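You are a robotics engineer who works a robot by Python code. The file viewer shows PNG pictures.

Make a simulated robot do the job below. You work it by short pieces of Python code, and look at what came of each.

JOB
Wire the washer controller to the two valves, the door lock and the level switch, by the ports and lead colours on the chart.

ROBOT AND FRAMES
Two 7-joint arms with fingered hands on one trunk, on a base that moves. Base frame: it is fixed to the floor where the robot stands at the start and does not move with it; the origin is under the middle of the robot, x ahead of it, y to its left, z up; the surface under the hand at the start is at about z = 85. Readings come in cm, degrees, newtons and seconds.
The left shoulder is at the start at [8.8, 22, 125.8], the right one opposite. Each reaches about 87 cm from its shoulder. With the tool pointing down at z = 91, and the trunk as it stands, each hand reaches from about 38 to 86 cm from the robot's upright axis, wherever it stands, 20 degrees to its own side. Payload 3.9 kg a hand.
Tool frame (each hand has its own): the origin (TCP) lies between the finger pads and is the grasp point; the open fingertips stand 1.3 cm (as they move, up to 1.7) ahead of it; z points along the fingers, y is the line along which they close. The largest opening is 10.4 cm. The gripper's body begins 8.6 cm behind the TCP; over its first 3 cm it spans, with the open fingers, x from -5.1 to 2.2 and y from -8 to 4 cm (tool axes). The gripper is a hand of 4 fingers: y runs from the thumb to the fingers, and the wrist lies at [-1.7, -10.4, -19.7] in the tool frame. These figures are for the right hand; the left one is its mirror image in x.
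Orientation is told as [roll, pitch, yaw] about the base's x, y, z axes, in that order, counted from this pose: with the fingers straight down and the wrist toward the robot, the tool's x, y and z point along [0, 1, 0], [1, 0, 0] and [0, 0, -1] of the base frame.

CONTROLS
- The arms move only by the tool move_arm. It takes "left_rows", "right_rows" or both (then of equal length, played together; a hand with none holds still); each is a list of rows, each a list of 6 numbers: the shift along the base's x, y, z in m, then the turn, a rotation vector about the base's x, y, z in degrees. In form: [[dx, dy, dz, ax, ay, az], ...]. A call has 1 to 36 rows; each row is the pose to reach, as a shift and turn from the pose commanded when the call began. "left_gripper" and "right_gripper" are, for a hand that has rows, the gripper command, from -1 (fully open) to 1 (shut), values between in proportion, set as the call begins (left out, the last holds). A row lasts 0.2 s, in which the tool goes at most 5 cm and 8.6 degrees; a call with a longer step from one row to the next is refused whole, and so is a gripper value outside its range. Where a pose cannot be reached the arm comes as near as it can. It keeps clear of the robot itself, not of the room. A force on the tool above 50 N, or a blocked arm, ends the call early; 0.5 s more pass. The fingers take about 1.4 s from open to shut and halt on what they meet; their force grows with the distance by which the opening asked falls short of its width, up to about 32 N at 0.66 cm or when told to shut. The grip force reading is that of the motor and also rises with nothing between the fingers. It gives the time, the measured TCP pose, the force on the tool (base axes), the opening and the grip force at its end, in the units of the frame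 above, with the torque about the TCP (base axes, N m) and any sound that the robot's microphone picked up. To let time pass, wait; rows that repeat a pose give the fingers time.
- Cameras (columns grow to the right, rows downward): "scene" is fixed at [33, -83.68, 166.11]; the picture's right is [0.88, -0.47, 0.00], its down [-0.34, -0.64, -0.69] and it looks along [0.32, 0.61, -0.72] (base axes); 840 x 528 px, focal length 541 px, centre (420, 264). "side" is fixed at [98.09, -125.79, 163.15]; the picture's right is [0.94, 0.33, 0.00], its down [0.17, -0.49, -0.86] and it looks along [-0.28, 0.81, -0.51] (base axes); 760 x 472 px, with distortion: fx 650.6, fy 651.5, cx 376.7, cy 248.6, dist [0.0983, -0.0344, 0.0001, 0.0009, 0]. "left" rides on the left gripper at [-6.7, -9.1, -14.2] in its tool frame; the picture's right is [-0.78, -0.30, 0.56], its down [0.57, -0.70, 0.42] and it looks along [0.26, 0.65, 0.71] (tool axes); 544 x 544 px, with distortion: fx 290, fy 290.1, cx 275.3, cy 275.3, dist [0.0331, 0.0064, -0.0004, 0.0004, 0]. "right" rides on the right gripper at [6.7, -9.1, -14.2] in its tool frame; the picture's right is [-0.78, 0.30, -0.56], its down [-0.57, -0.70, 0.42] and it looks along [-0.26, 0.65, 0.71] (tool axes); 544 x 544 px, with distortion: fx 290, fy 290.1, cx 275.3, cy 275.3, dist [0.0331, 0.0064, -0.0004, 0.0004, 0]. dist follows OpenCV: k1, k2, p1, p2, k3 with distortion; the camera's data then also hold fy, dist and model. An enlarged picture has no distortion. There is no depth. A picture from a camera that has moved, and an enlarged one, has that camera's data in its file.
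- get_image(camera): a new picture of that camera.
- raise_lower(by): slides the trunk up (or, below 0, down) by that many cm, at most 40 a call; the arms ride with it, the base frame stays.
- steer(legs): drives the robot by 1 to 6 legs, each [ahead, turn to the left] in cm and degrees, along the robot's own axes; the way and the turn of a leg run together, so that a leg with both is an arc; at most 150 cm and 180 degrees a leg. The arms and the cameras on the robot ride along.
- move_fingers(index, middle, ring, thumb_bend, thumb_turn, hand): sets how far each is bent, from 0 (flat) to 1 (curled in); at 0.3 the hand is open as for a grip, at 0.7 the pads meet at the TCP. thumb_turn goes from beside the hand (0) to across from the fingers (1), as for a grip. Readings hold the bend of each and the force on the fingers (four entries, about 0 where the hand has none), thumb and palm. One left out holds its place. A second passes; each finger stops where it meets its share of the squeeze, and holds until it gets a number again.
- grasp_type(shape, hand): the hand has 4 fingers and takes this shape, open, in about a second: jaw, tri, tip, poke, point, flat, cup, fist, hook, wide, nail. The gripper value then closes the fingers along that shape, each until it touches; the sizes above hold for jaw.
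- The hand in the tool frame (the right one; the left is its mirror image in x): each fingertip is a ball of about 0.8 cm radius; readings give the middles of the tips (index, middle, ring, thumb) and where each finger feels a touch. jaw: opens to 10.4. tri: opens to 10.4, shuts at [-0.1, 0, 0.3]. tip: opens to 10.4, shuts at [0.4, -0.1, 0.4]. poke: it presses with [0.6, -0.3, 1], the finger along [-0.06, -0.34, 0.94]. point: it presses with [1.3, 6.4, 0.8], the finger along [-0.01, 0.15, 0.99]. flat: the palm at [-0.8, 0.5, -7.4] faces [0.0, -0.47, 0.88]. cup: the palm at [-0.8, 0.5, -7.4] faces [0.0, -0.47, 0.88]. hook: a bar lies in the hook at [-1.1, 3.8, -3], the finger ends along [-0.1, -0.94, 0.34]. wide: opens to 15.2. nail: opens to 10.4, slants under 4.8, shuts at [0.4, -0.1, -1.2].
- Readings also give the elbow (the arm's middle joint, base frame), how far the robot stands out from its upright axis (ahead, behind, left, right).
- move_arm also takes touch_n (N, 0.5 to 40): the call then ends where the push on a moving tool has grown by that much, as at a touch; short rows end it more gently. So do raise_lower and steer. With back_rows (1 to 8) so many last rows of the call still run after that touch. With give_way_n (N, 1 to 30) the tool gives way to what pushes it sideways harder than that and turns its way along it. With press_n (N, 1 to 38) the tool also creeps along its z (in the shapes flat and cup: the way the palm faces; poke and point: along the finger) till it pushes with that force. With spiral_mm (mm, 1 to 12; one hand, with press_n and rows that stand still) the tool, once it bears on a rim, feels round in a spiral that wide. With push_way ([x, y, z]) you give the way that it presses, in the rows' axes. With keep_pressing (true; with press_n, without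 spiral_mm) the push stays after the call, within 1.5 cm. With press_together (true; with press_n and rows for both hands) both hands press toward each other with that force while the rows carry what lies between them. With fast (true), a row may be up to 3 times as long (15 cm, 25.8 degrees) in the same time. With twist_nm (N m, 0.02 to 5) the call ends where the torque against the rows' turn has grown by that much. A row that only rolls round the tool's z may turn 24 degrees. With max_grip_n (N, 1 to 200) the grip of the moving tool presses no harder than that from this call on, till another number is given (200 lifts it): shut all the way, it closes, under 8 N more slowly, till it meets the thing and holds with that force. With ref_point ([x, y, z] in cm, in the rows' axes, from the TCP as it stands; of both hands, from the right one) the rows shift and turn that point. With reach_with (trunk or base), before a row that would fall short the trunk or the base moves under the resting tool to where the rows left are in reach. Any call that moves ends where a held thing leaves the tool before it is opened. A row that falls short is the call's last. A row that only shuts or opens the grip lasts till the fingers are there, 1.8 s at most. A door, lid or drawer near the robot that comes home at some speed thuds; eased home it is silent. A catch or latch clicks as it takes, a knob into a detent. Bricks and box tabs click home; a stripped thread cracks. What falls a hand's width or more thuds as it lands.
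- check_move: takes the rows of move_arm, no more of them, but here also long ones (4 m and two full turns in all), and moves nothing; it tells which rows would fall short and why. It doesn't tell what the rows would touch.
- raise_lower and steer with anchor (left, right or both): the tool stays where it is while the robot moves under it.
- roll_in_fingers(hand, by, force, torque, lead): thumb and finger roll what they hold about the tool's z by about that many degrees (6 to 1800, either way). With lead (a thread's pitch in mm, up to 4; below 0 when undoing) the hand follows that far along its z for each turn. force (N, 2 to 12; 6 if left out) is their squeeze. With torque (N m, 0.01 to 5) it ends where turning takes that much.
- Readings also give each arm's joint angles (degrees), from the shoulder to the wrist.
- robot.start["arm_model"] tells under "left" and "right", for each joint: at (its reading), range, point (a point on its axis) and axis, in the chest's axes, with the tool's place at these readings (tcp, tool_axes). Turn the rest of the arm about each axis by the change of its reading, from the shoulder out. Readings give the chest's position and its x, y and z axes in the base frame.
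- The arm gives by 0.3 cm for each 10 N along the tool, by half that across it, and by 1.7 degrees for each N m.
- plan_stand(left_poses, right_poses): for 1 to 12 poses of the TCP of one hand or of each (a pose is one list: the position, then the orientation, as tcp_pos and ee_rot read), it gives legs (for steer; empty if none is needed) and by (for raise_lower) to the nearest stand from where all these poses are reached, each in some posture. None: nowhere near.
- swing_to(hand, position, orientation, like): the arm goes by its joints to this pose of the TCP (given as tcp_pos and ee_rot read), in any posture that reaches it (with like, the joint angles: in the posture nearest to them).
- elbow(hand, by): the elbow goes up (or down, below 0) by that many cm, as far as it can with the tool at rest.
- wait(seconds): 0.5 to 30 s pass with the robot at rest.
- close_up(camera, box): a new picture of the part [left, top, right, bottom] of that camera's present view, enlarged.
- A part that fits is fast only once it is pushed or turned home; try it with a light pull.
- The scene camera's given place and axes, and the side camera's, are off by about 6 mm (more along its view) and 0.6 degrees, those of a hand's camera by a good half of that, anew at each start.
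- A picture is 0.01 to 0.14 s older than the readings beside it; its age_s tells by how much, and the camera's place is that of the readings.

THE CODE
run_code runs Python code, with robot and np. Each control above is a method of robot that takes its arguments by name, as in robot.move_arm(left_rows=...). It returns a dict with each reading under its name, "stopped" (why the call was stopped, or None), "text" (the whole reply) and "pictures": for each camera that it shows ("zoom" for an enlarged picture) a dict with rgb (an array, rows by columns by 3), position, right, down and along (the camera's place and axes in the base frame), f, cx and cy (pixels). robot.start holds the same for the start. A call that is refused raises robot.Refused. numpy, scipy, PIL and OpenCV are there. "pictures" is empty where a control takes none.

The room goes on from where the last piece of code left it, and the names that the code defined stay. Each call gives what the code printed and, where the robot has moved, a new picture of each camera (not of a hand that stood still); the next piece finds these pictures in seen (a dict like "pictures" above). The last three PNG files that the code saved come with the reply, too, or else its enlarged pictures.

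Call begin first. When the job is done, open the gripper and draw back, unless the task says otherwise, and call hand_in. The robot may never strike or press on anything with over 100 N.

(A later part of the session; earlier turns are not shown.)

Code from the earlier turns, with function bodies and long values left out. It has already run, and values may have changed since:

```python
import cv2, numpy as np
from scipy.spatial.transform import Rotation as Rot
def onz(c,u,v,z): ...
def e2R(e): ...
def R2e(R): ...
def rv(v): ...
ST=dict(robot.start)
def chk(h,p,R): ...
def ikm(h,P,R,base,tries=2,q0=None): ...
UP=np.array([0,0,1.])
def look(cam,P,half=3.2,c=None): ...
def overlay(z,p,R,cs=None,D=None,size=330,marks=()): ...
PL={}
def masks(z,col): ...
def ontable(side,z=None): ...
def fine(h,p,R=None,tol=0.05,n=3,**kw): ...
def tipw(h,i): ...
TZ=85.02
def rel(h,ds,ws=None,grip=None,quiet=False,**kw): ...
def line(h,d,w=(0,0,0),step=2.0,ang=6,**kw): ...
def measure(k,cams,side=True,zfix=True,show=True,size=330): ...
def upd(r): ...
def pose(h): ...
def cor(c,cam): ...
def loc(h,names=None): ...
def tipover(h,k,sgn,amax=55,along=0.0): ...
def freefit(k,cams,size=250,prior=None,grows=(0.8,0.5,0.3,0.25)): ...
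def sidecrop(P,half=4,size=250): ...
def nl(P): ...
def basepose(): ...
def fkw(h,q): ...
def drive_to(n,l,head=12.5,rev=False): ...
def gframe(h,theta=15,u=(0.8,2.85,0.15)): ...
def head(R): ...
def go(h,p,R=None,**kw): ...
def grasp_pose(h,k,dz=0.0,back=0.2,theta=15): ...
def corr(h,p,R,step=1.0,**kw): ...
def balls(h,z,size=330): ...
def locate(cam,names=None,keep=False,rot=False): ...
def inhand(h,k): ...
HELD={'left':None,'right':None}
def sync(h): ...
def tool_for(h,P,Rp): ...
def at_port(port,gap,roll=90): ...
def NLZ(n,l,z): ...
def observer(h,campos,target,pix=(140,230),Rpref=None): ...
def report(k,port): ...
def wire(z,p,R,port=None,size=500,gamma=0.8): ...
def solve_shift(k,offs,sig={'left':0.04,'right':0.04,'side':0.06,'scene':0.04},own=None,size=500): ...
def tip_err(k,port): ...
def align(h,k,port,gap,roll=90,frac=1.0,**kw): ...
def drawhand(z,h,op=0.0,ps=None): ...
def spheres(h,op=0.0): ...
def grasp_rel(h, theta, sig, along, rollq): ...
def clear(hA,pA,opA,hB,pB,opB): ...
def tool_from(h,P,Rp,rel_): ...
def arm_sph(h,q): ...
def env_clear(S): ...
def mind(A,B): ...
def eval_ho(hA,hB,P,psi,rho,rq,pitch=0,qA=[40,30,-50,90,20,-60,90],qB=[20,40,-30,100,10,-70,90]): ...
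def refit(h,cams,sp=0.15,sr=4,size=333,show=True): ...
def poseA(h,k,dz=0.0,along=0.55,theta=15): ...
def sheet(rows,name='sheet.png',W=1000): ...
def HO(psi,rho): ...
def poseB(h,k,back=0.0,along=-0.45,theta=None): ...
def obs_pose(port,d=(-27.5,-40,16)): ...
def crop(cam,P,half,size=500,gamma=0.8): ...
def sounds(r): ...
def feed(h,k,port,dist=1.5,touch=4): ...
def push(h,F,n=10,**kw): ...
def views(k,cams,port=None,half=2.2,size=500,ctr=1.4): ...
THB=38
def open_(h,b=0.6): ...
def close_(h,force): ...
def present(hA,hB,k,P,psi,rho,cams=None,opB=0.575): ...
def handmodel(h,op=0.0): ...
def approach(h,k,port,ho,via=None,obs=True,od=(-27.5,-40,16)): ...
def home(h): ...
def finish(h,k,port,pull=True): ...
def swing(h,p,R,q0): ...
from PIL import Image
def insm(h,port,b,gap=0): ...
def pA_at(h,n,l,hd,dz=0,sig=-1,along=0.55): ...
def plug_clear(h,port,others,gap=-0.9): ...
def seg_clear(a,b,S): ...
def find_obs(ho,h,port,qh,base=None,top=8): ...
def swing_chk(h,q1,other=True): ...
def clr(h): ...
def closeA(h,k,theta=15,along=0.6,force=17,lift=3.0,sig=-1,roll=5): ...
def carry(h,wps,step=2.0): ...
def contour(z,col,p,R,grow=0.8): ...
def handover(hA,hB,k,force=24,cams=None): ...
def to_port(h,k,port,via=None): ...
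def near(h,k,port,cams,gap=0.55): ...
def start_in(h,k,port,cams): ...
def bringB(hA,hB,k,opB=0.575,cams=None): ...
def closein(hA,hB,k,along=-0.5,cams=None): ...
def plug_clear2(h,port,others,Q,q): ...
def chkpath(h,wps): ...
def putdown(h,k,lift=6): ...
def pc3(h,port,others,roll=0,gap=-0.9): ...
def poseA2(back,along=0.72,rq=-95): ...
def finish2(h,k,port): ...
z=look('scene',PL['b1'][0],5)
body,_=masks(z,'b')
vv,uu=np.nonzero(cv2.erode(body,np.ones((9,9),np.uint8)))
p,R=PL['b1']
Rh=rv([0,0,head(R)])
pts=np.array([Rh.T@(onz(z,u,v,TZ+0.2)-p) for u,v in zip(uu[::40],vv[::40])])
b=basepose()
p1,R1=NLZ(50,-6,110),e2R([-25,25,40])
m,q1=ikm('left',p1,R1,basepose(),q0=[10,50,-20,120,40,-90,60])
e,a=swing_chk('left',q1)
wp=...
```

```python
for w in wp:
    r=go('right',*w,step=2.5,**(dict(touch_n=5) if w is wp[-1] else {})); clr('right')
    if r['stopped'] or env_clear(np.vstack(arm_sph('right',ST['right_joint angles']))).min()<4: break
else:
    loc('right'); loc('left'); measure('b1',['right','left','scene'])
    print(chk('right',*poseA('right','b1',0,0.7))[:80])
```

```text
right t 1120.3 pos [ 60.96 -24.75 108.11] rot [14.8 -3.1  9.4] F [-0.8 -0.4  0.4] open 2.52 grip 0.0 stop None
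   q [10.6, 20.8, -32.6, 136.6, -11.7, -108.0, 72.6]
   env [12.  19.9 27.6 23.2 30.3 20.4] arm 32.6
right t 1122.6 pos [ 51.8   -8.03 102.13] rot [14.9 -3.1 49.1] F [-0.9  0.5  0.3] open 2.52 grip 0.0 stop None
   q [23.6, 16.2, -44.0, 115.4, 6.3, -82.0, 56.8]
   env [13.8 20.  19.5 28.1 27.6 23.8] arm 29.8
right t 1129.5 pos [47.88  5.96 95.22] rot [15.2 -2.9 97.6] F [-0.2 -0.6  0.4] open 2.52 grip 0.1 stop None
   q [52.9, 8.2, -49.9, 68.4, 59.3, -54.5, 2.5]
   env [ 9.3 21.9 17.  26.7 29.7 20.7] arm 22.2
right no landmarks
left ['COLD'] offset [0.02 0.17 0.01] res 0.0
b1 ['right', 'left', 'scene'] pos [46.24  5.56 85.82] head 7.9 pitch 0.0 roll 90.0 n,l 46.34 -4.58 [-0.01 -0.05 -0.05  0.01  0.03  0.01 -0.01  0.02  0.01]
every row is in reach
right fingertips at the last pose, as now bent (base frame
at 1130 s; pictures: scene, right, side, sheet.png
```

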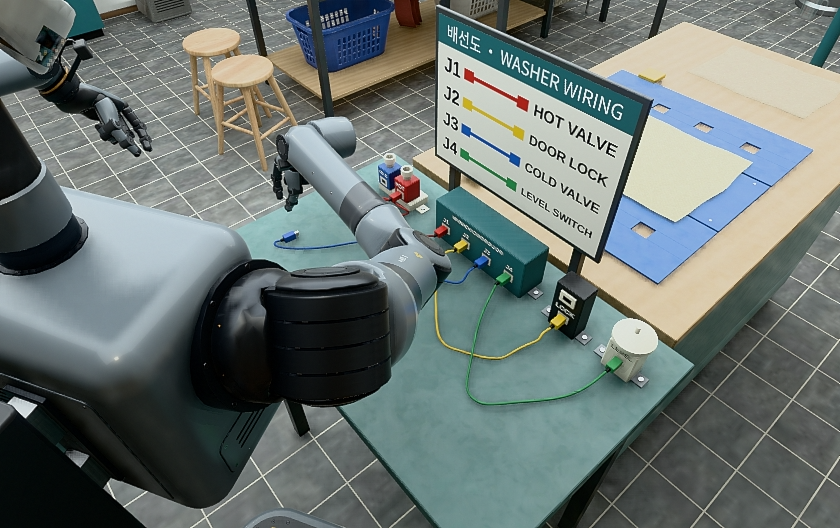

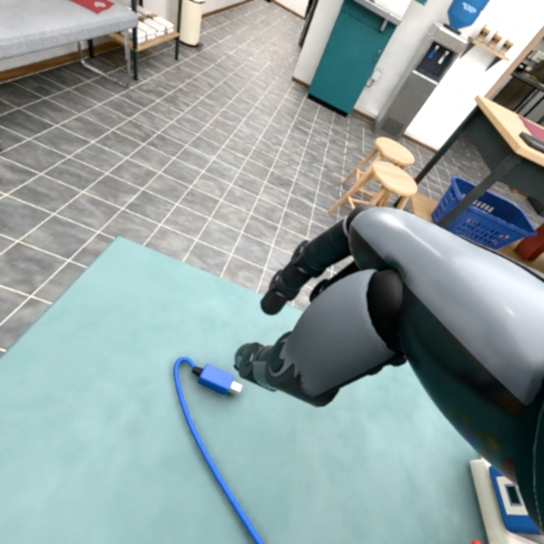

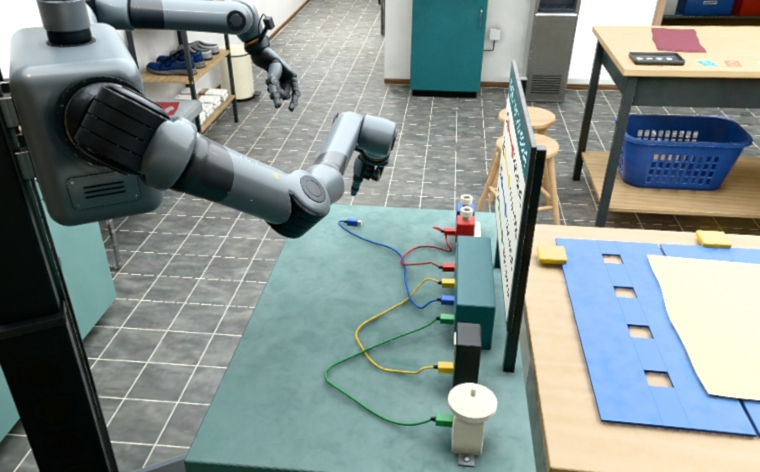

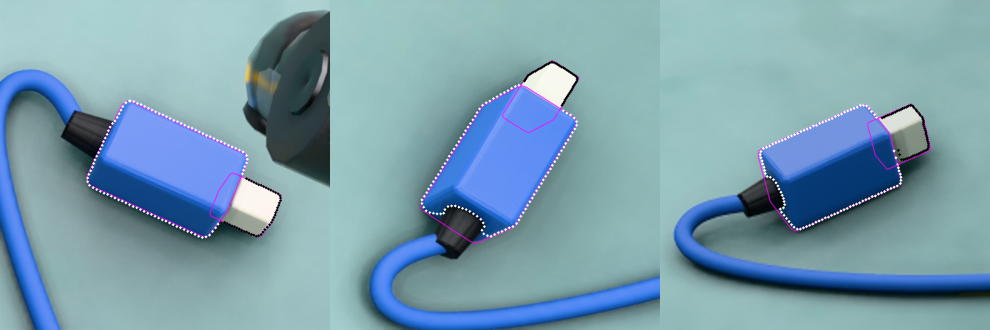

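```python
measure('b1',['right'],show=False)
go('right',*poseA('right','b1',3,0.7),step=1.5,touch_n=4); clr('right')
ok=closeA('right','b1',along=0.68); print(ok)
if ok:
    k_,q_,Q_=HELD['right']; HELD['right']=(k_,q_,Q_@rv([-8,0,0]))
    loc('left'); refit('right',['right','left','scene'],sp=0.3,sr=8)
    print('A tips in plug frame',[PL['b1'][1].T@(tipw('right',i)-PL['b1'][0]) for i in(0,3)])
    for (n,l) in((50,-8),(53,-11)):
        for psi in(-30,-42):
            print(n,l,end=' '); eval_ho('right','left',NLZ(n,l,97),psi,-45,105,qA=[30,10,-60,70,-60,-60,130])
```

```text
b1 ['right'] pos [46.23  5.48 85.82] head 8.0 pitch 0.0 roll 89.8 n,l 46.32 -4.65 [ 0. -0. -0.]
right t 1132.4 pos [47.63  6.06 89.03] rot [15.  -3.3 97.1] F [-0.3 -0.3  0.3] open 2.52 grip 0.0 stop None
   q [50.4, 4.5, -51.9, 59.8, 59.3, -47.5, -2.8]
   env [ 3.1 18.7 15.6 27.7 30.8 21.2] arm 24.3
right t 1133.9 pos [47.6   5.8  86.49] rot [15.1  1.6 97.4] F [ 0.7 -0.3 -0.5] open 2.52 grip 0.1 stop None
touch stopped in row 10 [[0.36, 2.22, 1.31], None, None, None] z -0.35203680547246563
pre [0.77, 1.53, 0.4] [0.95, -1.88, 0.3] 1.94 [0.0, 0.0, 0.0, 0.1, 0.1, 0.1]
right closed [11.8, 0.1, 0.0, 0.0, 12.2, 0.0] [0.75, 1.61, 0.38] [0.81, -0.71, 0.17] [0.64, 1.0, 1.0, 0.67, 0.97] 0.87
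right t 1141.3 pos [47.73  5.65 89.19] rot [15.3  1.8 97.5] F [-0.7 -0.2 -0.3] open 0.87 grip 11.8 stop None
[11.6, 0.1, 0.1, 0.0, 11.8, 0.1]
True
left ['COLD'] offset [0.02 0.15 0.02] res 0.0
b1 pos [46.28  6.1  88.98] head 13.6 pitch 0.6 roll -99.1 [-0.02 -0.08 -0.07  0.01  0.03  0.01  0.02  0.04  0.04]
in hand [1.29 0.56 0.63]
A tips in plug frame [array([ 0.66, -0.15,  0.89]), array([ 0.41, -0.07, -1.42])]
50 -8 psi -30 rho -45 rq 105 m 23 40 [ 38.  24. -74.  71. -89. -47. 149.] [ 32.  44. -32.  94.  70. -75.  77.] env 6.7 9.4 arm 14.9
50 -8 psi -42 rho -45 rq 105 m 37 39 [ 34.  17. -73.  70. -81. -57. 135.] [ 39.  45. -37.  86.  79. -76.  63.] env 6.7 9.4 arm 14.9
53 -11 psi -30 rho -45 rq 105 m 19 39 [ 38.  30. -75.  73. -90. -47. 153.] [ 35.  39. -34.  92.  66. -76.  80.] env 6.7 9.4 arm 14.9
53 -11 psi -42 rho -45 rq 105 m 35 39 [ 31.  23. -68.  73. -85. -53. 137.] [ 42.  39. -39.  84.  76. -76.  65.] env 6.7 9.4 arm 14.9
at 1141 s; pictures: scene, right, side, sheet.png
```

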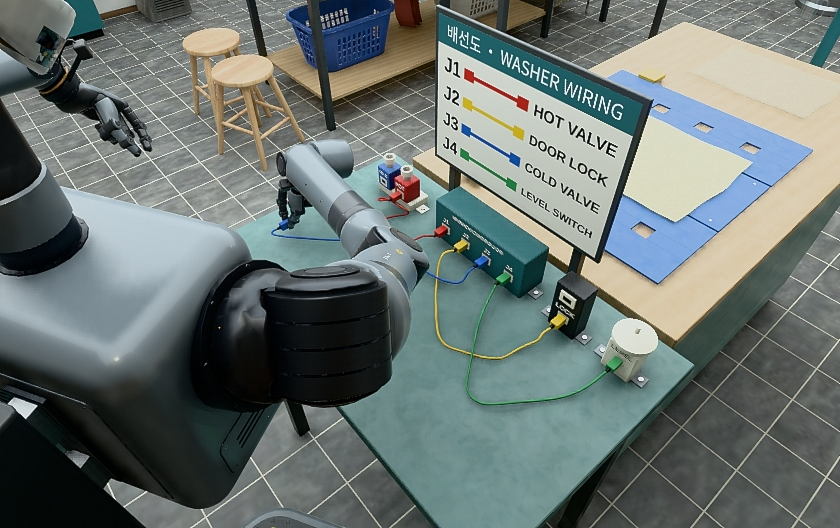

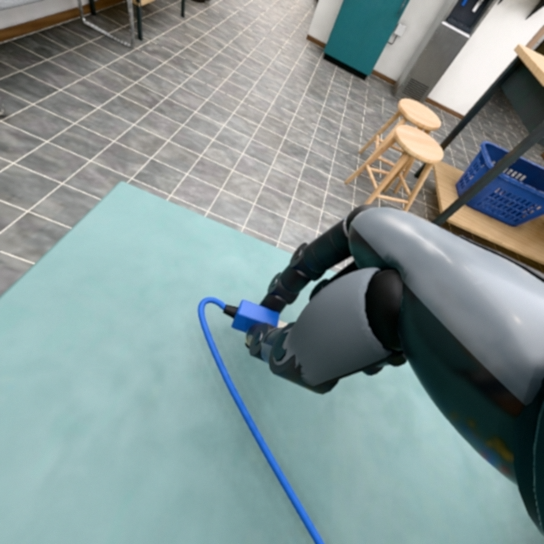

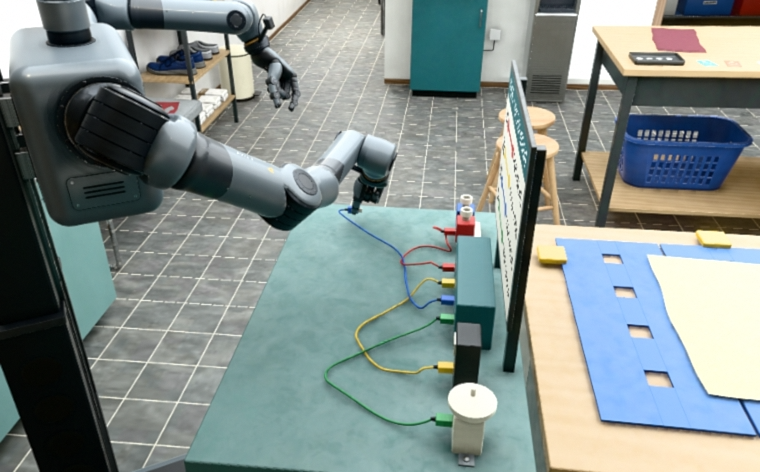

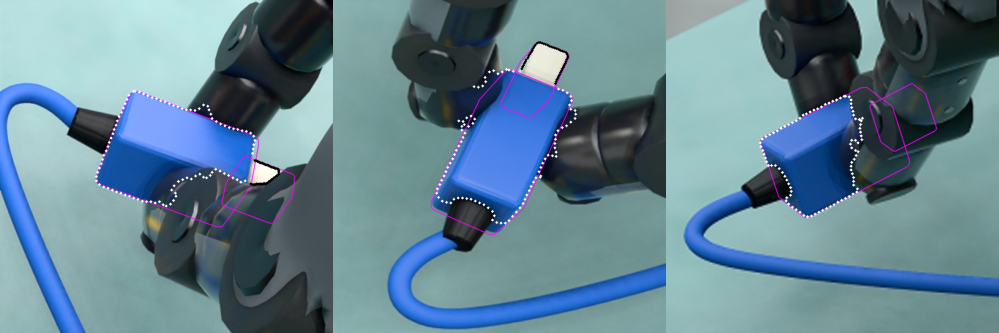

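```python
line('right',UP*4,step=1.5)
if carry('right',[(51,-8,96,-38,-99),(52,-9,97,-38,-47)]):
    NONOSE={'left','right'}
    bringB('right','left','b1',cams=['right','left','scene','side'][:2]+['scene'])
```

```text
right t 1142.3 pos [47.72  5.66 93.22] rot [15.2  1.8 97.5] F [-0.4 -0.4  0.4] open 0.87 grip 11.9 stop None
right t 1145.6 pos [52.13  1.94 96.28] rot [14.6  1.6 45.6] F [-0.7  0.3 -0.2] open 0.87 grip 11.4 stop None
   q [43.7, 13.6, -56.0, 87.1, 16.4, -70.6, 72.2]
   env [10.2 19.  14.5 24.9 26.4 21.5] arm 21.4
right t 1148.3 pos [53.25  1.   96.62] rot [ 22.2 -50.   43.1] F [-0.3  0.2  0.3] open 0.86 grip 11.3 stop None
   q [27.3, 19.8, -63.7, 78.9, -70.8, -44.2, 125.3]
   env [ 9.2 18.8 15.7 26.8 26.3 23.3] arm 26.9
every row is in reach
left t 1151.8 pos [ 52.61  11.05 103.66] rot [-36.   44.4  55. ] F [ 0.6 -0.6  0.7] open 3.85 grip 0.2 stop None
   q [55.0, 42.9, -38.1, 66.4, 86.2, -82.6, 58.8]
   env [16.4 28.9 16.3 56.3 66.5 28.3] arm 7.8
left t 1155.3 pos [51.74  5.6  98.84] rot [-35.9  44.4  55.7] F [-0.2  0.1  0.8] open 3.85 grip 0.0 stop None
   q [44.9, 44.7, -39.1, 81.5, 82.0, -76.5, 67.0]
   env [11.5 25.1 15.7 51.5 61.5 27.3] arm 1.5
right no landmarks
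left ['COLD'] offset [-0.03 -0.04 -0.02] res 0.0
b1 pos [52.75  2.45 96.76] head -39.1 pitch -1.0 roll -47.4 [ 0.01 -0.01 -0.02 -0.01  0.01 -0.    0.   -0.   -0.  ]
in hand [1.24 0.52 0.93]
[[-0.85, 2.35, 0.35], [1.08, -0.73, -5.66], [3.03, -0.96, -6.09], [-0.83, -2.87, 0.34]] [11.4, 0.0, 0.1, 0.0, 11.6, 0.0]
A tips in plug frame [array([ 0.76, -0.51,  0.95]), array([ 0.53, -0.42, -1.36])]
-0.45 [0.39, 0.28, 0.28, 0.59]
-0.55 [0.46, 0.36, 0.37, 0.69]
at 1155 s; pictures: scene, right, left, side, sheet.png
```

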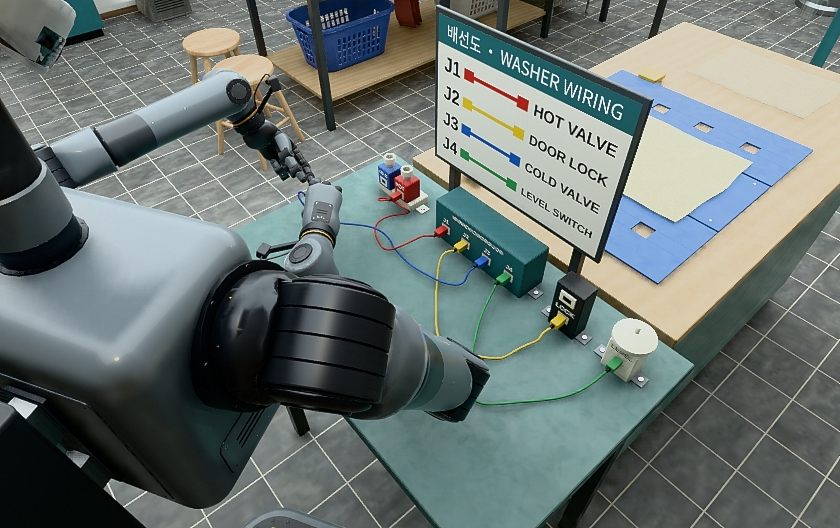

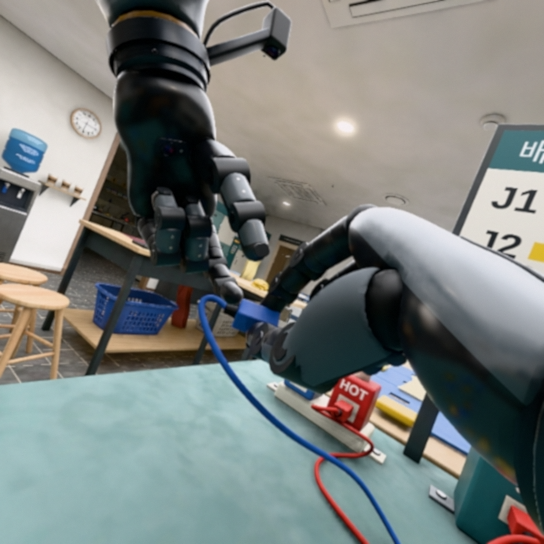

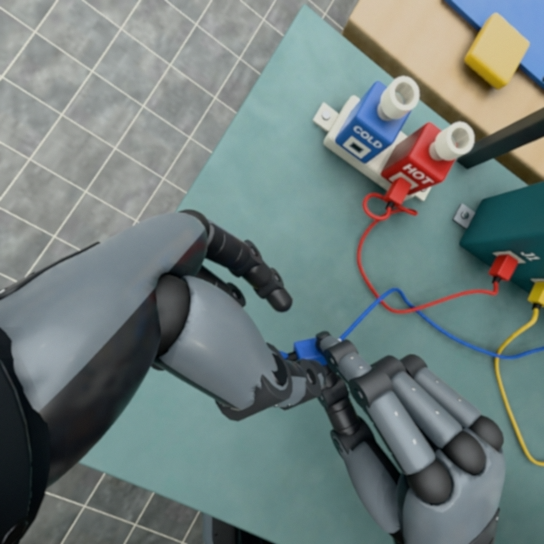

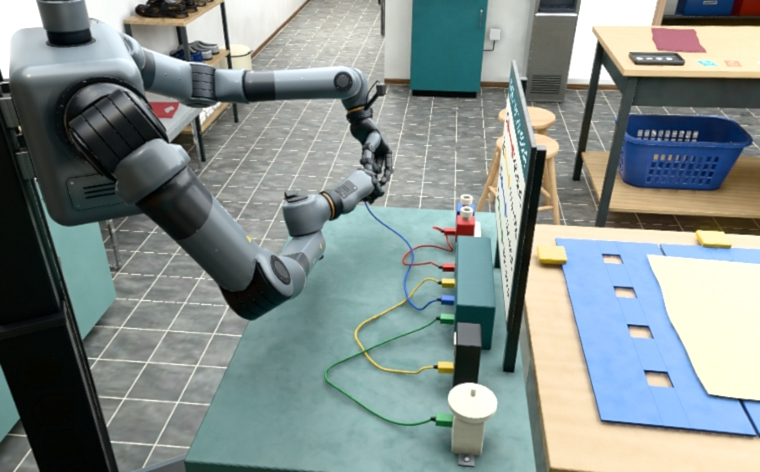

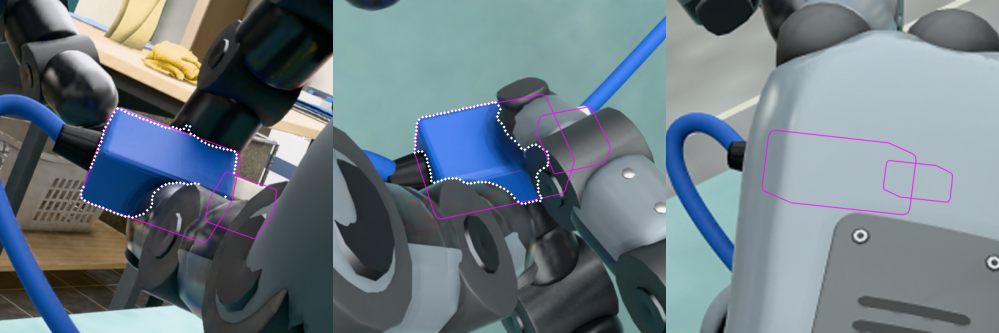

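```python
k='b1'
e=closein('right','left',k,-0.5,cams=['right','left','side'])
if e is not None:
    line('left',PL[k][1]@(-e+np.array([0,0.3,0])),touch_n=3); loc('left')
    p,R=poseB('left',k,0,-0.5); print('now',PL[k][1].T@(pose('left')[0]-p))
    sheet([[overlay(balls('left',look(c,PL[k][0],4)),*PL[k],size=333) for c in('right','left','side')]])
```

```text
[(0.43, 1, 11), (0.32, 1, 11), (0.32, 1, 11), (0.64, 1, 11)]
left t 1158.2 pos [51.83  3.29 96.39] rot [-37.4  44.8  52.6] F [-0.8  0.2  0.2] open 3.85 grip 0.1 stop None
None [11.4, 0.0, 0.1, 0.1, 11.5, 0.0]
right no landmarks
left ['COLD'] offset [0.05 0.07 0.04] res 0.0
err in plug frame [0.05 0.15 0.14] [-0.05 -0.01  0.12]
left t 1158.9 pos [51.8   3.25 95.99] rot [-37.4  44.8  52.6] F [-0.2  0.4 -0.4] open 3.85 grip 0.0 stop None
left ['COLD'] offset [ 0.01 -0.12  0.01] res 0.0
now [ 0.12  0.33 -0.31]
at 1159 s; pictures: scene, left, side, sheet.png
```

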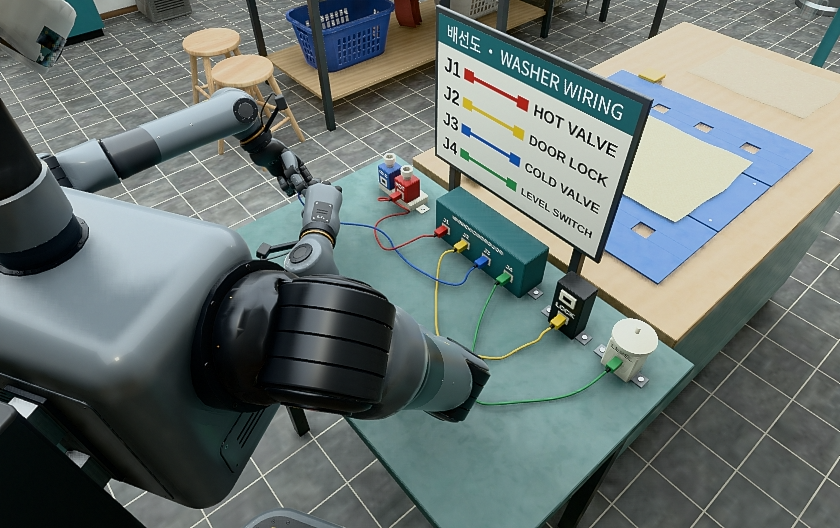

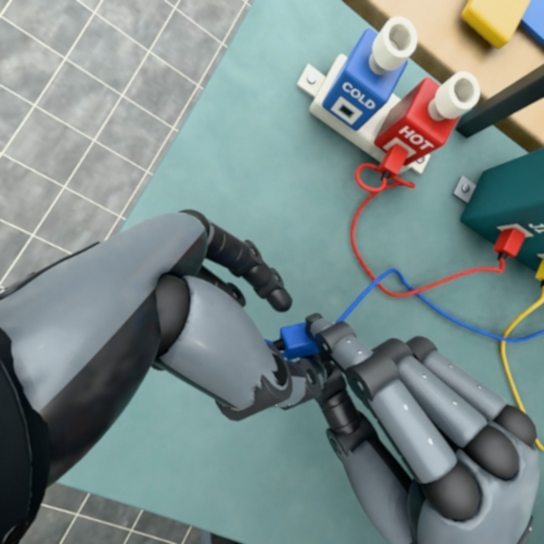

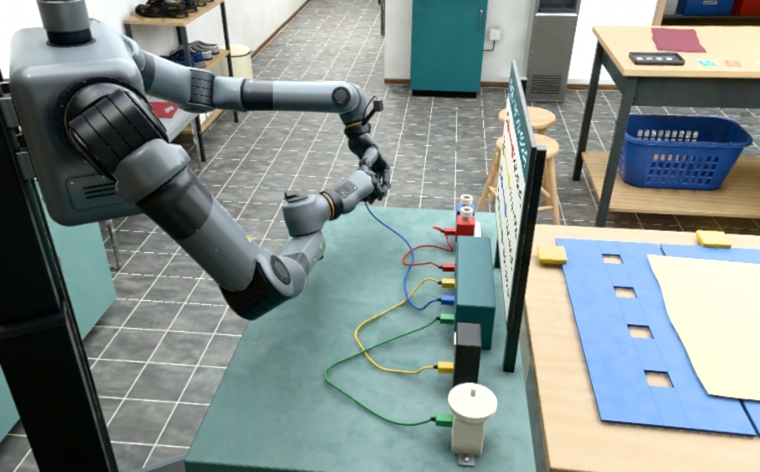

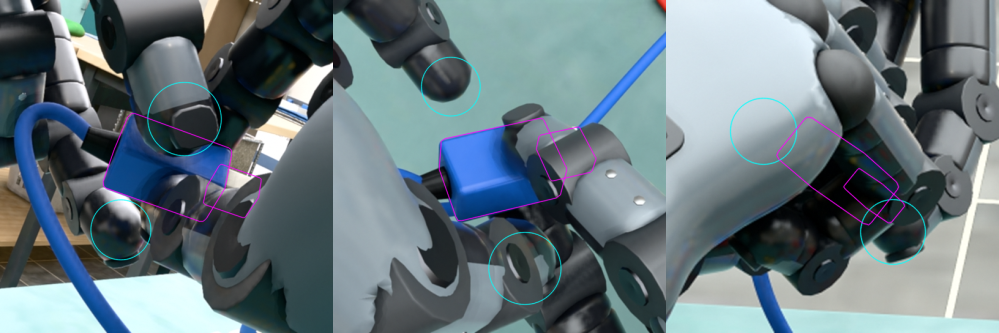

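```python
line('left',PL[k][1]@np.array([-0.08,0,0.25]),touch_n=3); loc('left')
p,R=poseB('left',k,0,-0.5); print('now',PL[k][1].T@(pose('left')[0]-p))
NONOSE={'right'}
ok=handover('right','left','b1',cams=['left','right','side']); print(ok)
if ok:
    A=grasp_rel('left',THB,1,-0.45,0); k_,q_,Q_=HELD['left']
    print('dev in plug frame',np.degrees(Rot.from_matrix(A[1]@Q_).as_rotvec())); print(pc3('left','COLD',['HOT']))
    b=basepose()
    for dh in(0,-10,-20):
        bb=b.copy(); bb[2]+=dh
        p,R=tool_for('left',*at_port('COLD',-0.9,0)); m,qh=ikm('left',p,R,bb,q0=[30,10,-30,50,-30,-56,135]); print(dh,round(m),qh.round(0))
```

```text
left t 1159.5 pos [51.72  3.5  96.13] rot [-37.4  44.7  52.6] F [-0.7 -0.6 -0.1] open 3.85 grip 0.0 stop None
left ['COLD'] offset [-0.03 -0.03 -0.02] res 0.0
now [-0.18  0.37 -0.1 ]
[-0.71, 1.94, 0.44] [-0.69, -2.05, 0.3] [0.1, 0.0, 0.1, 0.1, 2.1, 0.0]
left closed [10.0, 0.0, 0.1, 0.1, 13.5, 0.0] [-0.7, 0.81, 0.07] [-0.61, -1.86, 0.5] [0.71, 1.0, 1.0, 0.69, 0.97] 1.25
[-1.0, -1.9, 2.6] | A [10.8, 0.1, 0.0, 0.0, 11.7, 0.0]
left [11.9, 0.0, 0.1, 0.0, 11.8, 0.0] 2.85 None
right t 1167.3 pos [55.01 -4.9  99.59] rot [ 22.3 -49.9  42.4] F [-0.1  0.6  0.5] open 2.84 grip 0.1 stop None
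left [11.8, 0.1, 0.1, 0.0, 11.9, 0.0] [-0.79, 0.88, 0.17] [-0.5, -1.9, 0.57]
right ['rL'] offset [-0.02  0.11 -0.01] res 0.0
left ['COLD'] offset [-0.03 -0.01 -0.02] res 0.0
b1 pos [52.8   2.74 96.51] head -39.0 pitch -1.2 roll -42.5 [-0.01 -0.06  0.01 -0.05  0.05 -0.01  0.07  0.01 -0.03]
in hand [-1.1  -0.18  0.67]
tips in plug frame [array([-0.56,  1.01,  0.14]), array([-0.44, -1.79, -0.24])]
True
dev in plug frame [ 4.85 -0.13  0.  ]
{'HOT': (1.56, 10, 2.17, 10)}
0 30 [ 51.   8. -60.  42.  -1. -56. 142.]
-10 38 [ 36.  15. -39.  58. -14. -62. 134.]
-20 43 [ 23.  20. -24.  70. -19. -64. 129.]
at 1167 s; pictures: scene, right, left, side, sheet.png
```

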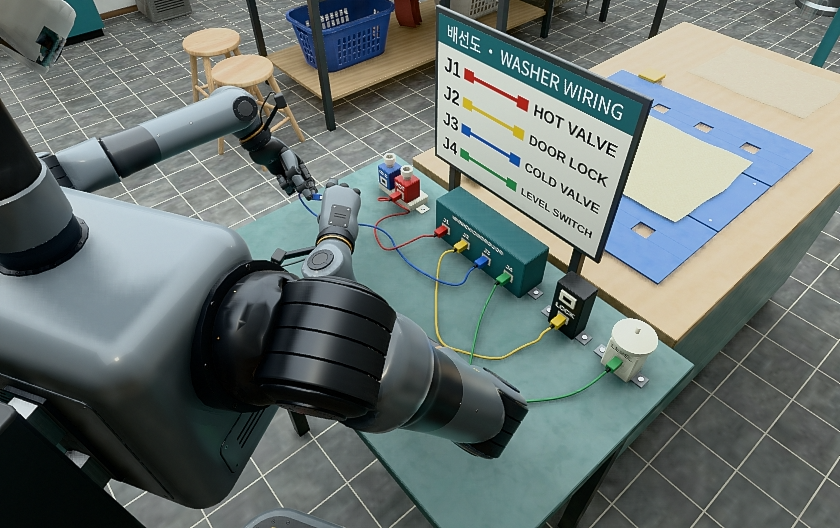

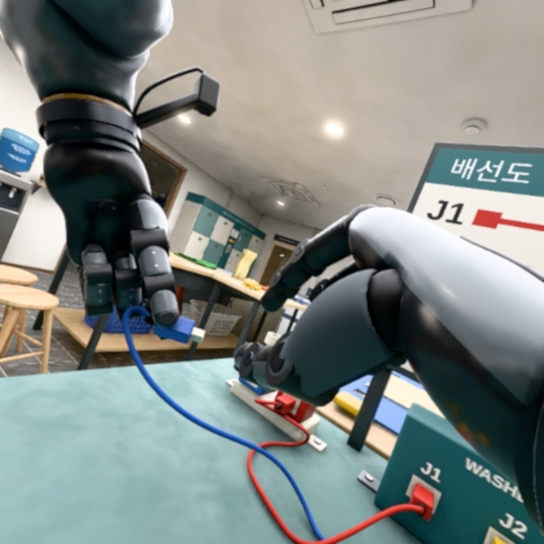

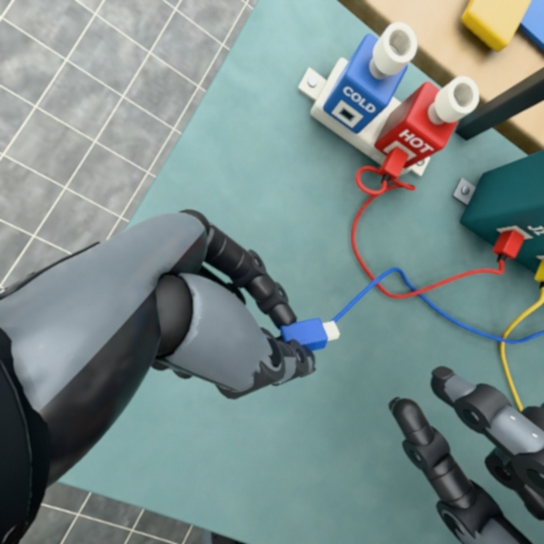

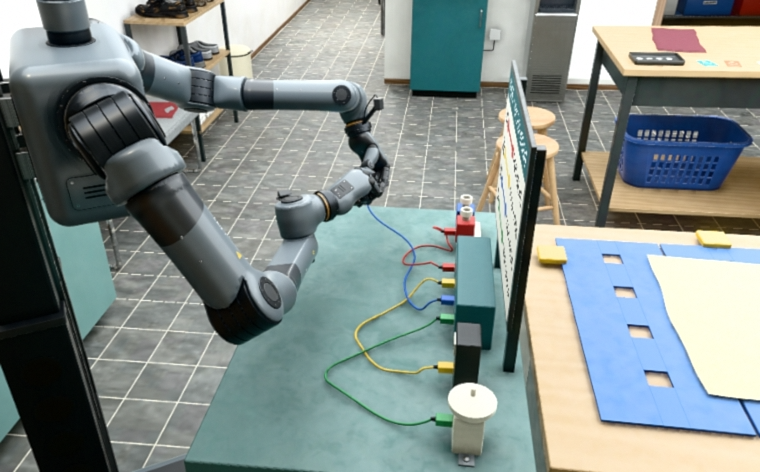

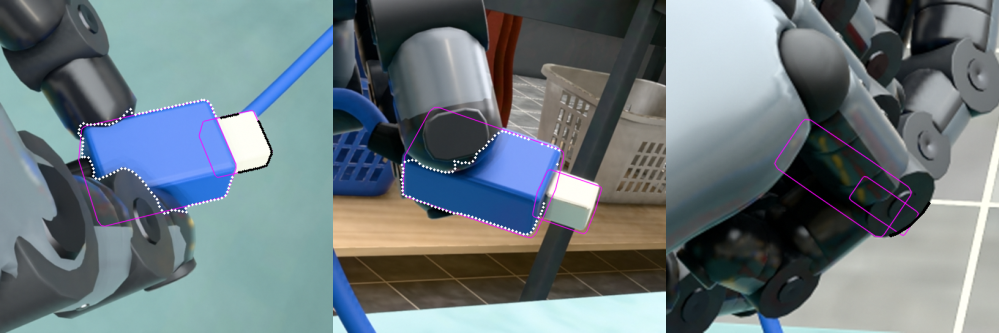

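```python
close_('left',26); print(ST['left_touch'])
loc('left'); loc('right'); NONOSE={'right'}
refit('left',['left','right','scene'],sp=0.4,sr=8)
print('tips in plug frame',[PL[k][1].T@(tipw('left',i)-PL[k][0]) for i in(0,3)])
A=grasp_rel('left',THB,1,-0.45,0); k_,q_,Q_=HELD['left']
print('dev in plug frame',np.degrees(Rot.from_matrix(A[1]@Q_).as_rotvec())); print(pc3('left','COLD',['HOT']))
```

```text
left closed [16.9, 0.0, 0.1, 0.0, 16.7, 0.0] [-0.78, 1.21, 0.16] [-0.69, -1.3, 0.38] [0.69, 1.0, 1.0, 0.68, 0.97] 1.13
[[-0.84, 0.96, 0.12], None, None, [-0.69, -0.82, 0.42]]
left ['COLD'] offset [-0.03 -0.02 -0.02] res 0.0
right ['rL'] offset [-0.01  0.08 -0.02] res 0.0
b1 pos [52.99  3.   96.28] head -39.6 pitch -3.2 roll -46.9 [ 0.05 -0.05  0.02 -0.04  0.04 -0.06  0.    0.01  0.01]
in hand [-1.18  0.21  0.62]
tips in plug frame [array([-0.59,  0.94,  0.17]), array([-0.37, -1.55, -0.15])]
dev in plug frame [ 0.46 -1.16 -1.87]
{'HOT': (1.34, 10, 1.71, 9)}
at 1169 s; pictures: scene, side, sheet.png
```

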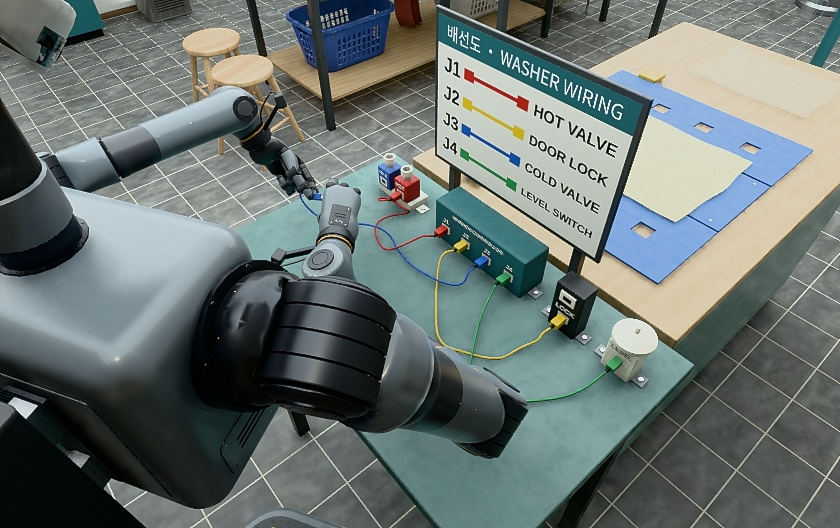

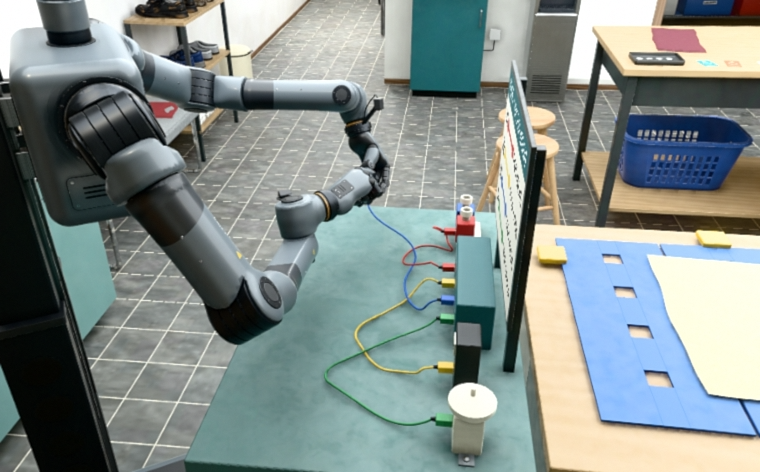

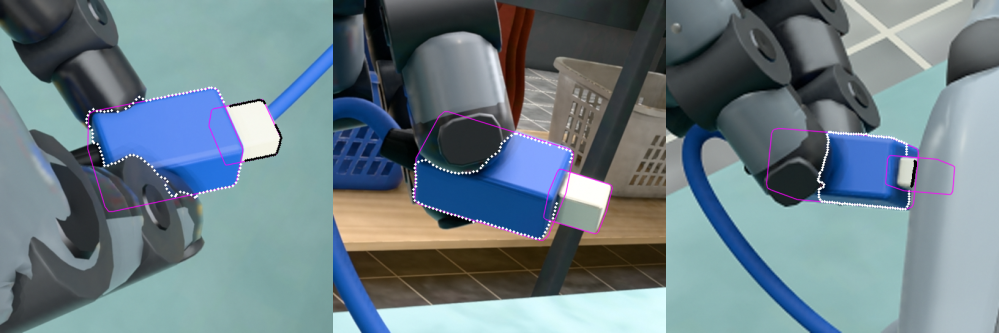

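```python
NONOSE=set()
wp=[pA_at('right',54,-30,-65,20)]
t=chkpath('right',wp); print(t)
if t.startswith('every'):
    line('right',NLZ(0,-3,4),step=2,touch_n=5)
    go('right',*wp[0],step=2.5); clr('right')
    r=upd(robot.steer(legs=[[0,-10]])); print(r['stopped'],basepose()); sync('left'); clr('left'); clr('right')
    p,R=tool_for('left',*at_port('COLD',0,0)); m,qh=ikm('left',p,R,basepose(),q0=[36,15,-39,58,-14,-62,134]); print(round(m),qh.round(0),env_clear(np.vstack(arm_sph('left',qh))).round(1))
    RES=find_obs('right','left','COLD',qh)
```

```text
every row is in reach
right t 1171.9 pos [ 55.71  -7.95 103.5 ] rot [ 22.3 -49.7  42.5] F [ 0.  -0.3 -0.1] open 2.84 grip 0.0 stop None
right t 1173.8 pos [ 59.87 -18.77 106.14] rot [14.9 -3.4 24.4] F [-0.8  0.  -0.2] open 2.84 grip 0.1 stop None
   q [22.4, 38.7, -41.7, 132.7, 8.7, -94.4, 82.6]
   env [17.9 18.6 22.6 26.2 24.2 20. ] arm 21.5
None [ 16.42 -47.29  33.77 129.94]
   env [ 8.8 13.6  8.6 39.8 50.  17.1] arm 21.6
   env [18.  16.9 27.7 19.1 26.7 17.8] arm 21.6
36 [ 35.  14. -40.  57. -20. -65. 136.] [ 3.1 11.4  1.5 36.6 46.5 11.5]
(20, 55, 44, np.float64(1.0), 25, np.float64(14.5), np.float64(4.5)) [ 60. -20. 113.] [ 88.  24. -79.  90.  50. -90.  79.]
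(20, 65, 44, np.float64(2.1), 31, np.float64(8.8), np.float64(6.9)) [ 65. -19. 115.] [ 97.  19. -82.  67.  69. -84.  63.]
(20, 65, 44, np.float64(2.1), 26, np.float64(14.2), np.float64(4.6)) [ 59. -19. 113.] [ 95.  25. -82.  83.  73. -89. 108.]
(35, 55, 44, np.float64(1.7), 29, np.float64(11.1), np.float64(5.6)) [ 63. -24. 112.] [ 73.  31. -67.  96.  41. -86.  69.]
(35, 65, 44, np.float64(2.2), 32, np.float64(6.5), np.float64(6.8)) [ 67. -21. 114.] [ 87.  24. -70.  74.  60. -83.  57.]
(35, 65, 44, np.float64(2.2), 25, np.float64(12.0), np.float64(5.0)) [ 61. -22. 112.] [ 82.  30. -70.  89.  63. -90. 101.]
(50, 65, 44, np.float64(2.2), 28, np.float64(9.1), np.float64(5.8)) [ 63. -24. 111.] [ 75.  33. -63.  89.  62. -87.  92.]
(65, 35, 44, np.float64(0.7), 40, np.float64(5.3), np.float64(11.8)) [ 69. -33. 102.] [ 30.  38. -39. 104.  30. -48.  37.]
(65, 35, 44, np.float64(0.7), 37, np.float64(4.7), np.float64(12.0)) [ 65. -33.  99.] [ 21.  34. -35. 107.  29. -53.  61.]
(65, 65, 44, np.float64(2.2), 32, np.float64(5.7), np.float64(6.9)) [ 66. -26. 111.] [ 74.  35. -59.  84.  68. -83.  83.]
at 1175 s; pictures: scene, right, left, side
```

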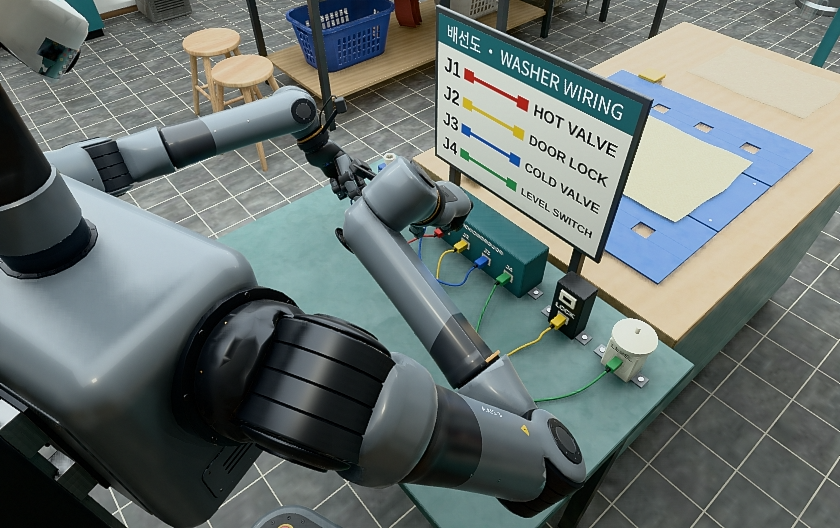

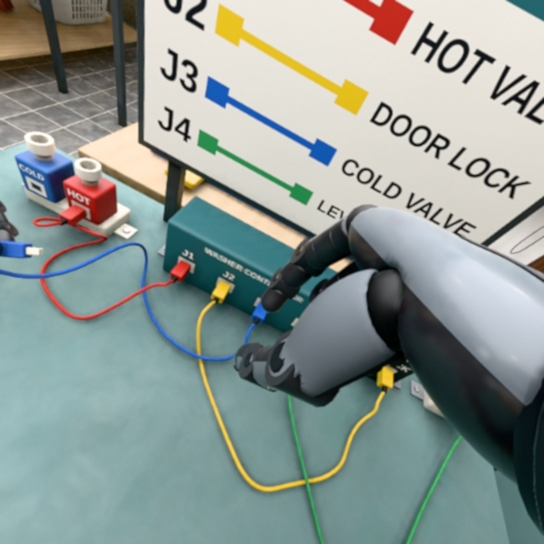

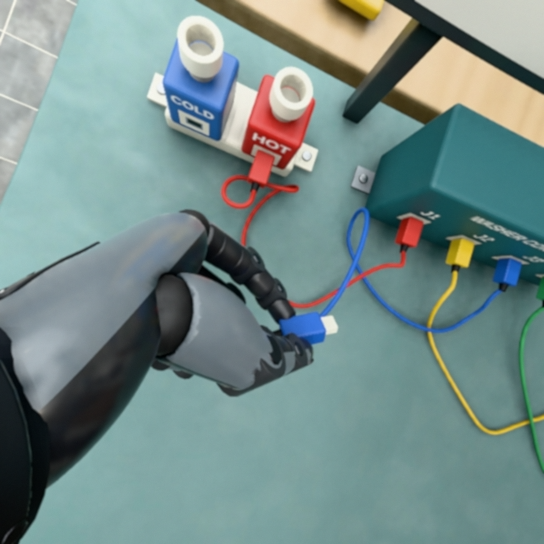

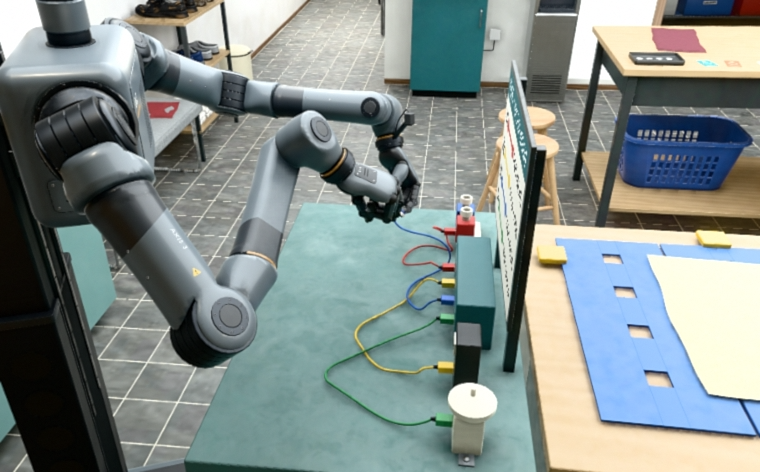

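```python
line('right',NLZ(0,-3,8),step=2.5); clr('right')
if to_port('left','b1','COLD',[(49,-6,95,-20,-25),(50,-5,93,12,-3)]):
    RES=find_obs('right','left','COLD',ST['left_joint angles'])
```

```text
right t 1176.7 pos [ 64.78 -29.7  114.42] rot [15.  -3.3 14.5] F [ 0.5 -0.3  0.8] open 2.84 grip 0.1 stop None
   env [19.6 23.  33.7 23.3 26.9 17.9] arm 27.7
left t 1183.0 pos [47.84  4.85 94.93] rot [-35.2  23.1  74.2] F [ 0.1 -0.2 -0.1] open 1.13 grip 16.1 stop None
   q [7.8, 66.6, -30.9, 117.1, 43.3, -52.0, 104.6]
   env [ 8.5 28.1 21.  52.8 62.5 31.4] arm 32.6
left t 1185.1 pos [48.54  5.27 92.8 ] rot [-36.7   0.4 105.5] F [1.1 0.5 1. ] open 1.12 grip 16.4 stop None
   q [7.5, 45.6, -42.7, 112.2, -12.6, -79.3, 139.9]
   env [ 7.2 26.7 20.9 47.2 56.2 30.3] arm 26.0
every row is in reach
left t 1191.1 pos [61.83  7.47 91.8 ] rot [-36.8  -1.9 107. ] F [-0.5 -0.2  0.1] open 1.12 grip 16.2 stop None
   q [29.3, 29.0, -48.2, 81.9, -11.1, -76.7, 139.3]
   env [ 6.2 15.8  7.3 39.6 48.9 17.3] arm 20.6
left t 1193.5 pos [65.65  8.02 88.68] rot [-36.7  -1.9 106.4] F [-0.1 -1.  -0.5] open 1.12 grip 15.4 stop None
   q [35.3, 23.1, -51.4, 66.4, -10.7, -69.7, 142.4]
   env [ 3.1 12.4  3.6 37.3 47.1 13.6] arm 21.2
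(20, 55, 44, np.float64(2.8), 25, np.float64(14.5), np.float64(5.1)) [ 60. -20. 113.] [ 88.  25. -79.  90.  50. -90.  79.]
(20, 65, 44, np.float64(3.4), 29, np.float64(8.8), np.float64(7.2)) [ 65. -19. 115.] [ 94.  18. -77.  67.  65. -86.  62.]
(20, 65, 44, np.float64(3.4), 27, np.float64(14.2), np.float64(5.1)) [ 59. -19. 113.] [ 96.  25. -82.  84.  74. -88. 109.]
(35, 45, 44, np.float64(0.7), 28, np.float64(14.9), np.float64(4.7)) [ 60. -26. 108.] [ 60.  34. -66. 109.  20. -87.  75.]
(35, 55, 44, np.float64(2.2), 31, np.float64(11.1), np.float64(5.5)) [ 63. -24. 112.] [ 75.  33. -69.  97.  43. -84.  70.]
(35, 65, 44, np.float64(3.4), 32, np.float64(6.5), np.float64(7.5)) [ 67. -21. 114.] [ 87.  25. -70.  74.  60. -83.  57.]
(35, 65, 44, np.float64(3.4), 25, np.float64(12.0), np.float64(5.0)) [ 61. -22. 112.] [ 82.  30. -70.  89.  63. -90. 101.]
(50, 15, 44, np.float64(0.5), 45, np.float64(6.9), np.float64(11.3)) [ 61. -33.  94.] [  3.  28. -42.  99. -51. -24.  87.]
(50, 15, 44, np.float64(0.5), 47, np.float64(4.2), np.float64(13.1)) [ 59. -33.  91.] [ -1.  24. -41.  96. -50. -22. 105.]
(50, 25, 44, np.float64(0.6), 33, np.float64(9.4), np.float64(10.0)) [ 61. -32.  99.] [ 15.  34. -47. 111. -18. -45.  65.]
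(50, 25, 44, np.float64(0.6), 34, np.float64(8.9), np.float64(10.9)) [ 59. -32.  95.] [ 10.  32. -48. 110. -18. -44.  89.]
(50, 35, 44, np.float64(1.1), 31, np.float64(10.9), np.float64(9.0)) [ 63. -31. 103.] [ 25.  29. -43. 113.   2. -63.  51.]
(50, 35, 44, np.float64(1.1), 30, np.float64(10.2), np.float64(8.2)) [ 59. -31. 100.] [ 16.  25. -41. 114.  -1. -65.  73.]
(50, 65, 44, np.float64(3.4), 29, np.float64(9.1), np.float64(5.9)) [ 63. -24. 111.] [ 76.  34. -64.  90.  63. -86.  93.]
(65, 25, 44, np.float64(2.2), 42, np.float64(3.6), np.float64(14.3)) [ 68. -34.  98.] [ 20.  39. -39. 102.  21. -28.  40.]
(65, 35, 44, np.float64(2.6), 40, np.float64(5.3), np.float64(12.5)) [ 69. -33. 102.] [ 30.  38. -38. 104.  30. -48.  37.]
(65, 35, 44, np.float64(2.6), 37, np.float64(4.7), np.float64(12.8)) [ 65. -33.  99.] [ 21.  34. -34. 107.  29. -54.  61.]
(65, 45, 44, np.float64(1.0), 45, np.float64(3.7), np.float64(11.1)) [ 70. -31. 106.] [ 43.  36. -40.  99.  38. -64.  38.]
(65, 45, 44, np.float64(1.0), 38, np.float64(7.6), np.float64(10.8)) [ 65. -32. 103.] [ 35.  36. -39. 106.  37. -69.  70.]
(65, 55, 34, np.float64(1.2), 49, np.float64(4.0), np.float64(5.0)) [ 68. -24.  99.] [ 57.  27. -56.  79.  48. -66.  77.]
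(65, 55, 44, np.float64(1.1), 36, np.float64(6.8), np.float64(8.6)) [ 65. -29. 107.] [ 52.  37. -46.  99.  50. -79.  78.]
(65, 65, 44, np.float64(3.7), 33, np.float64(5.7), np.float64(7.5)) [ 66. -26. 111.] [ 74.  35. -61.  84.  69. -82.  83.]
at 1193 s; pictures: scene, right, left, side
```

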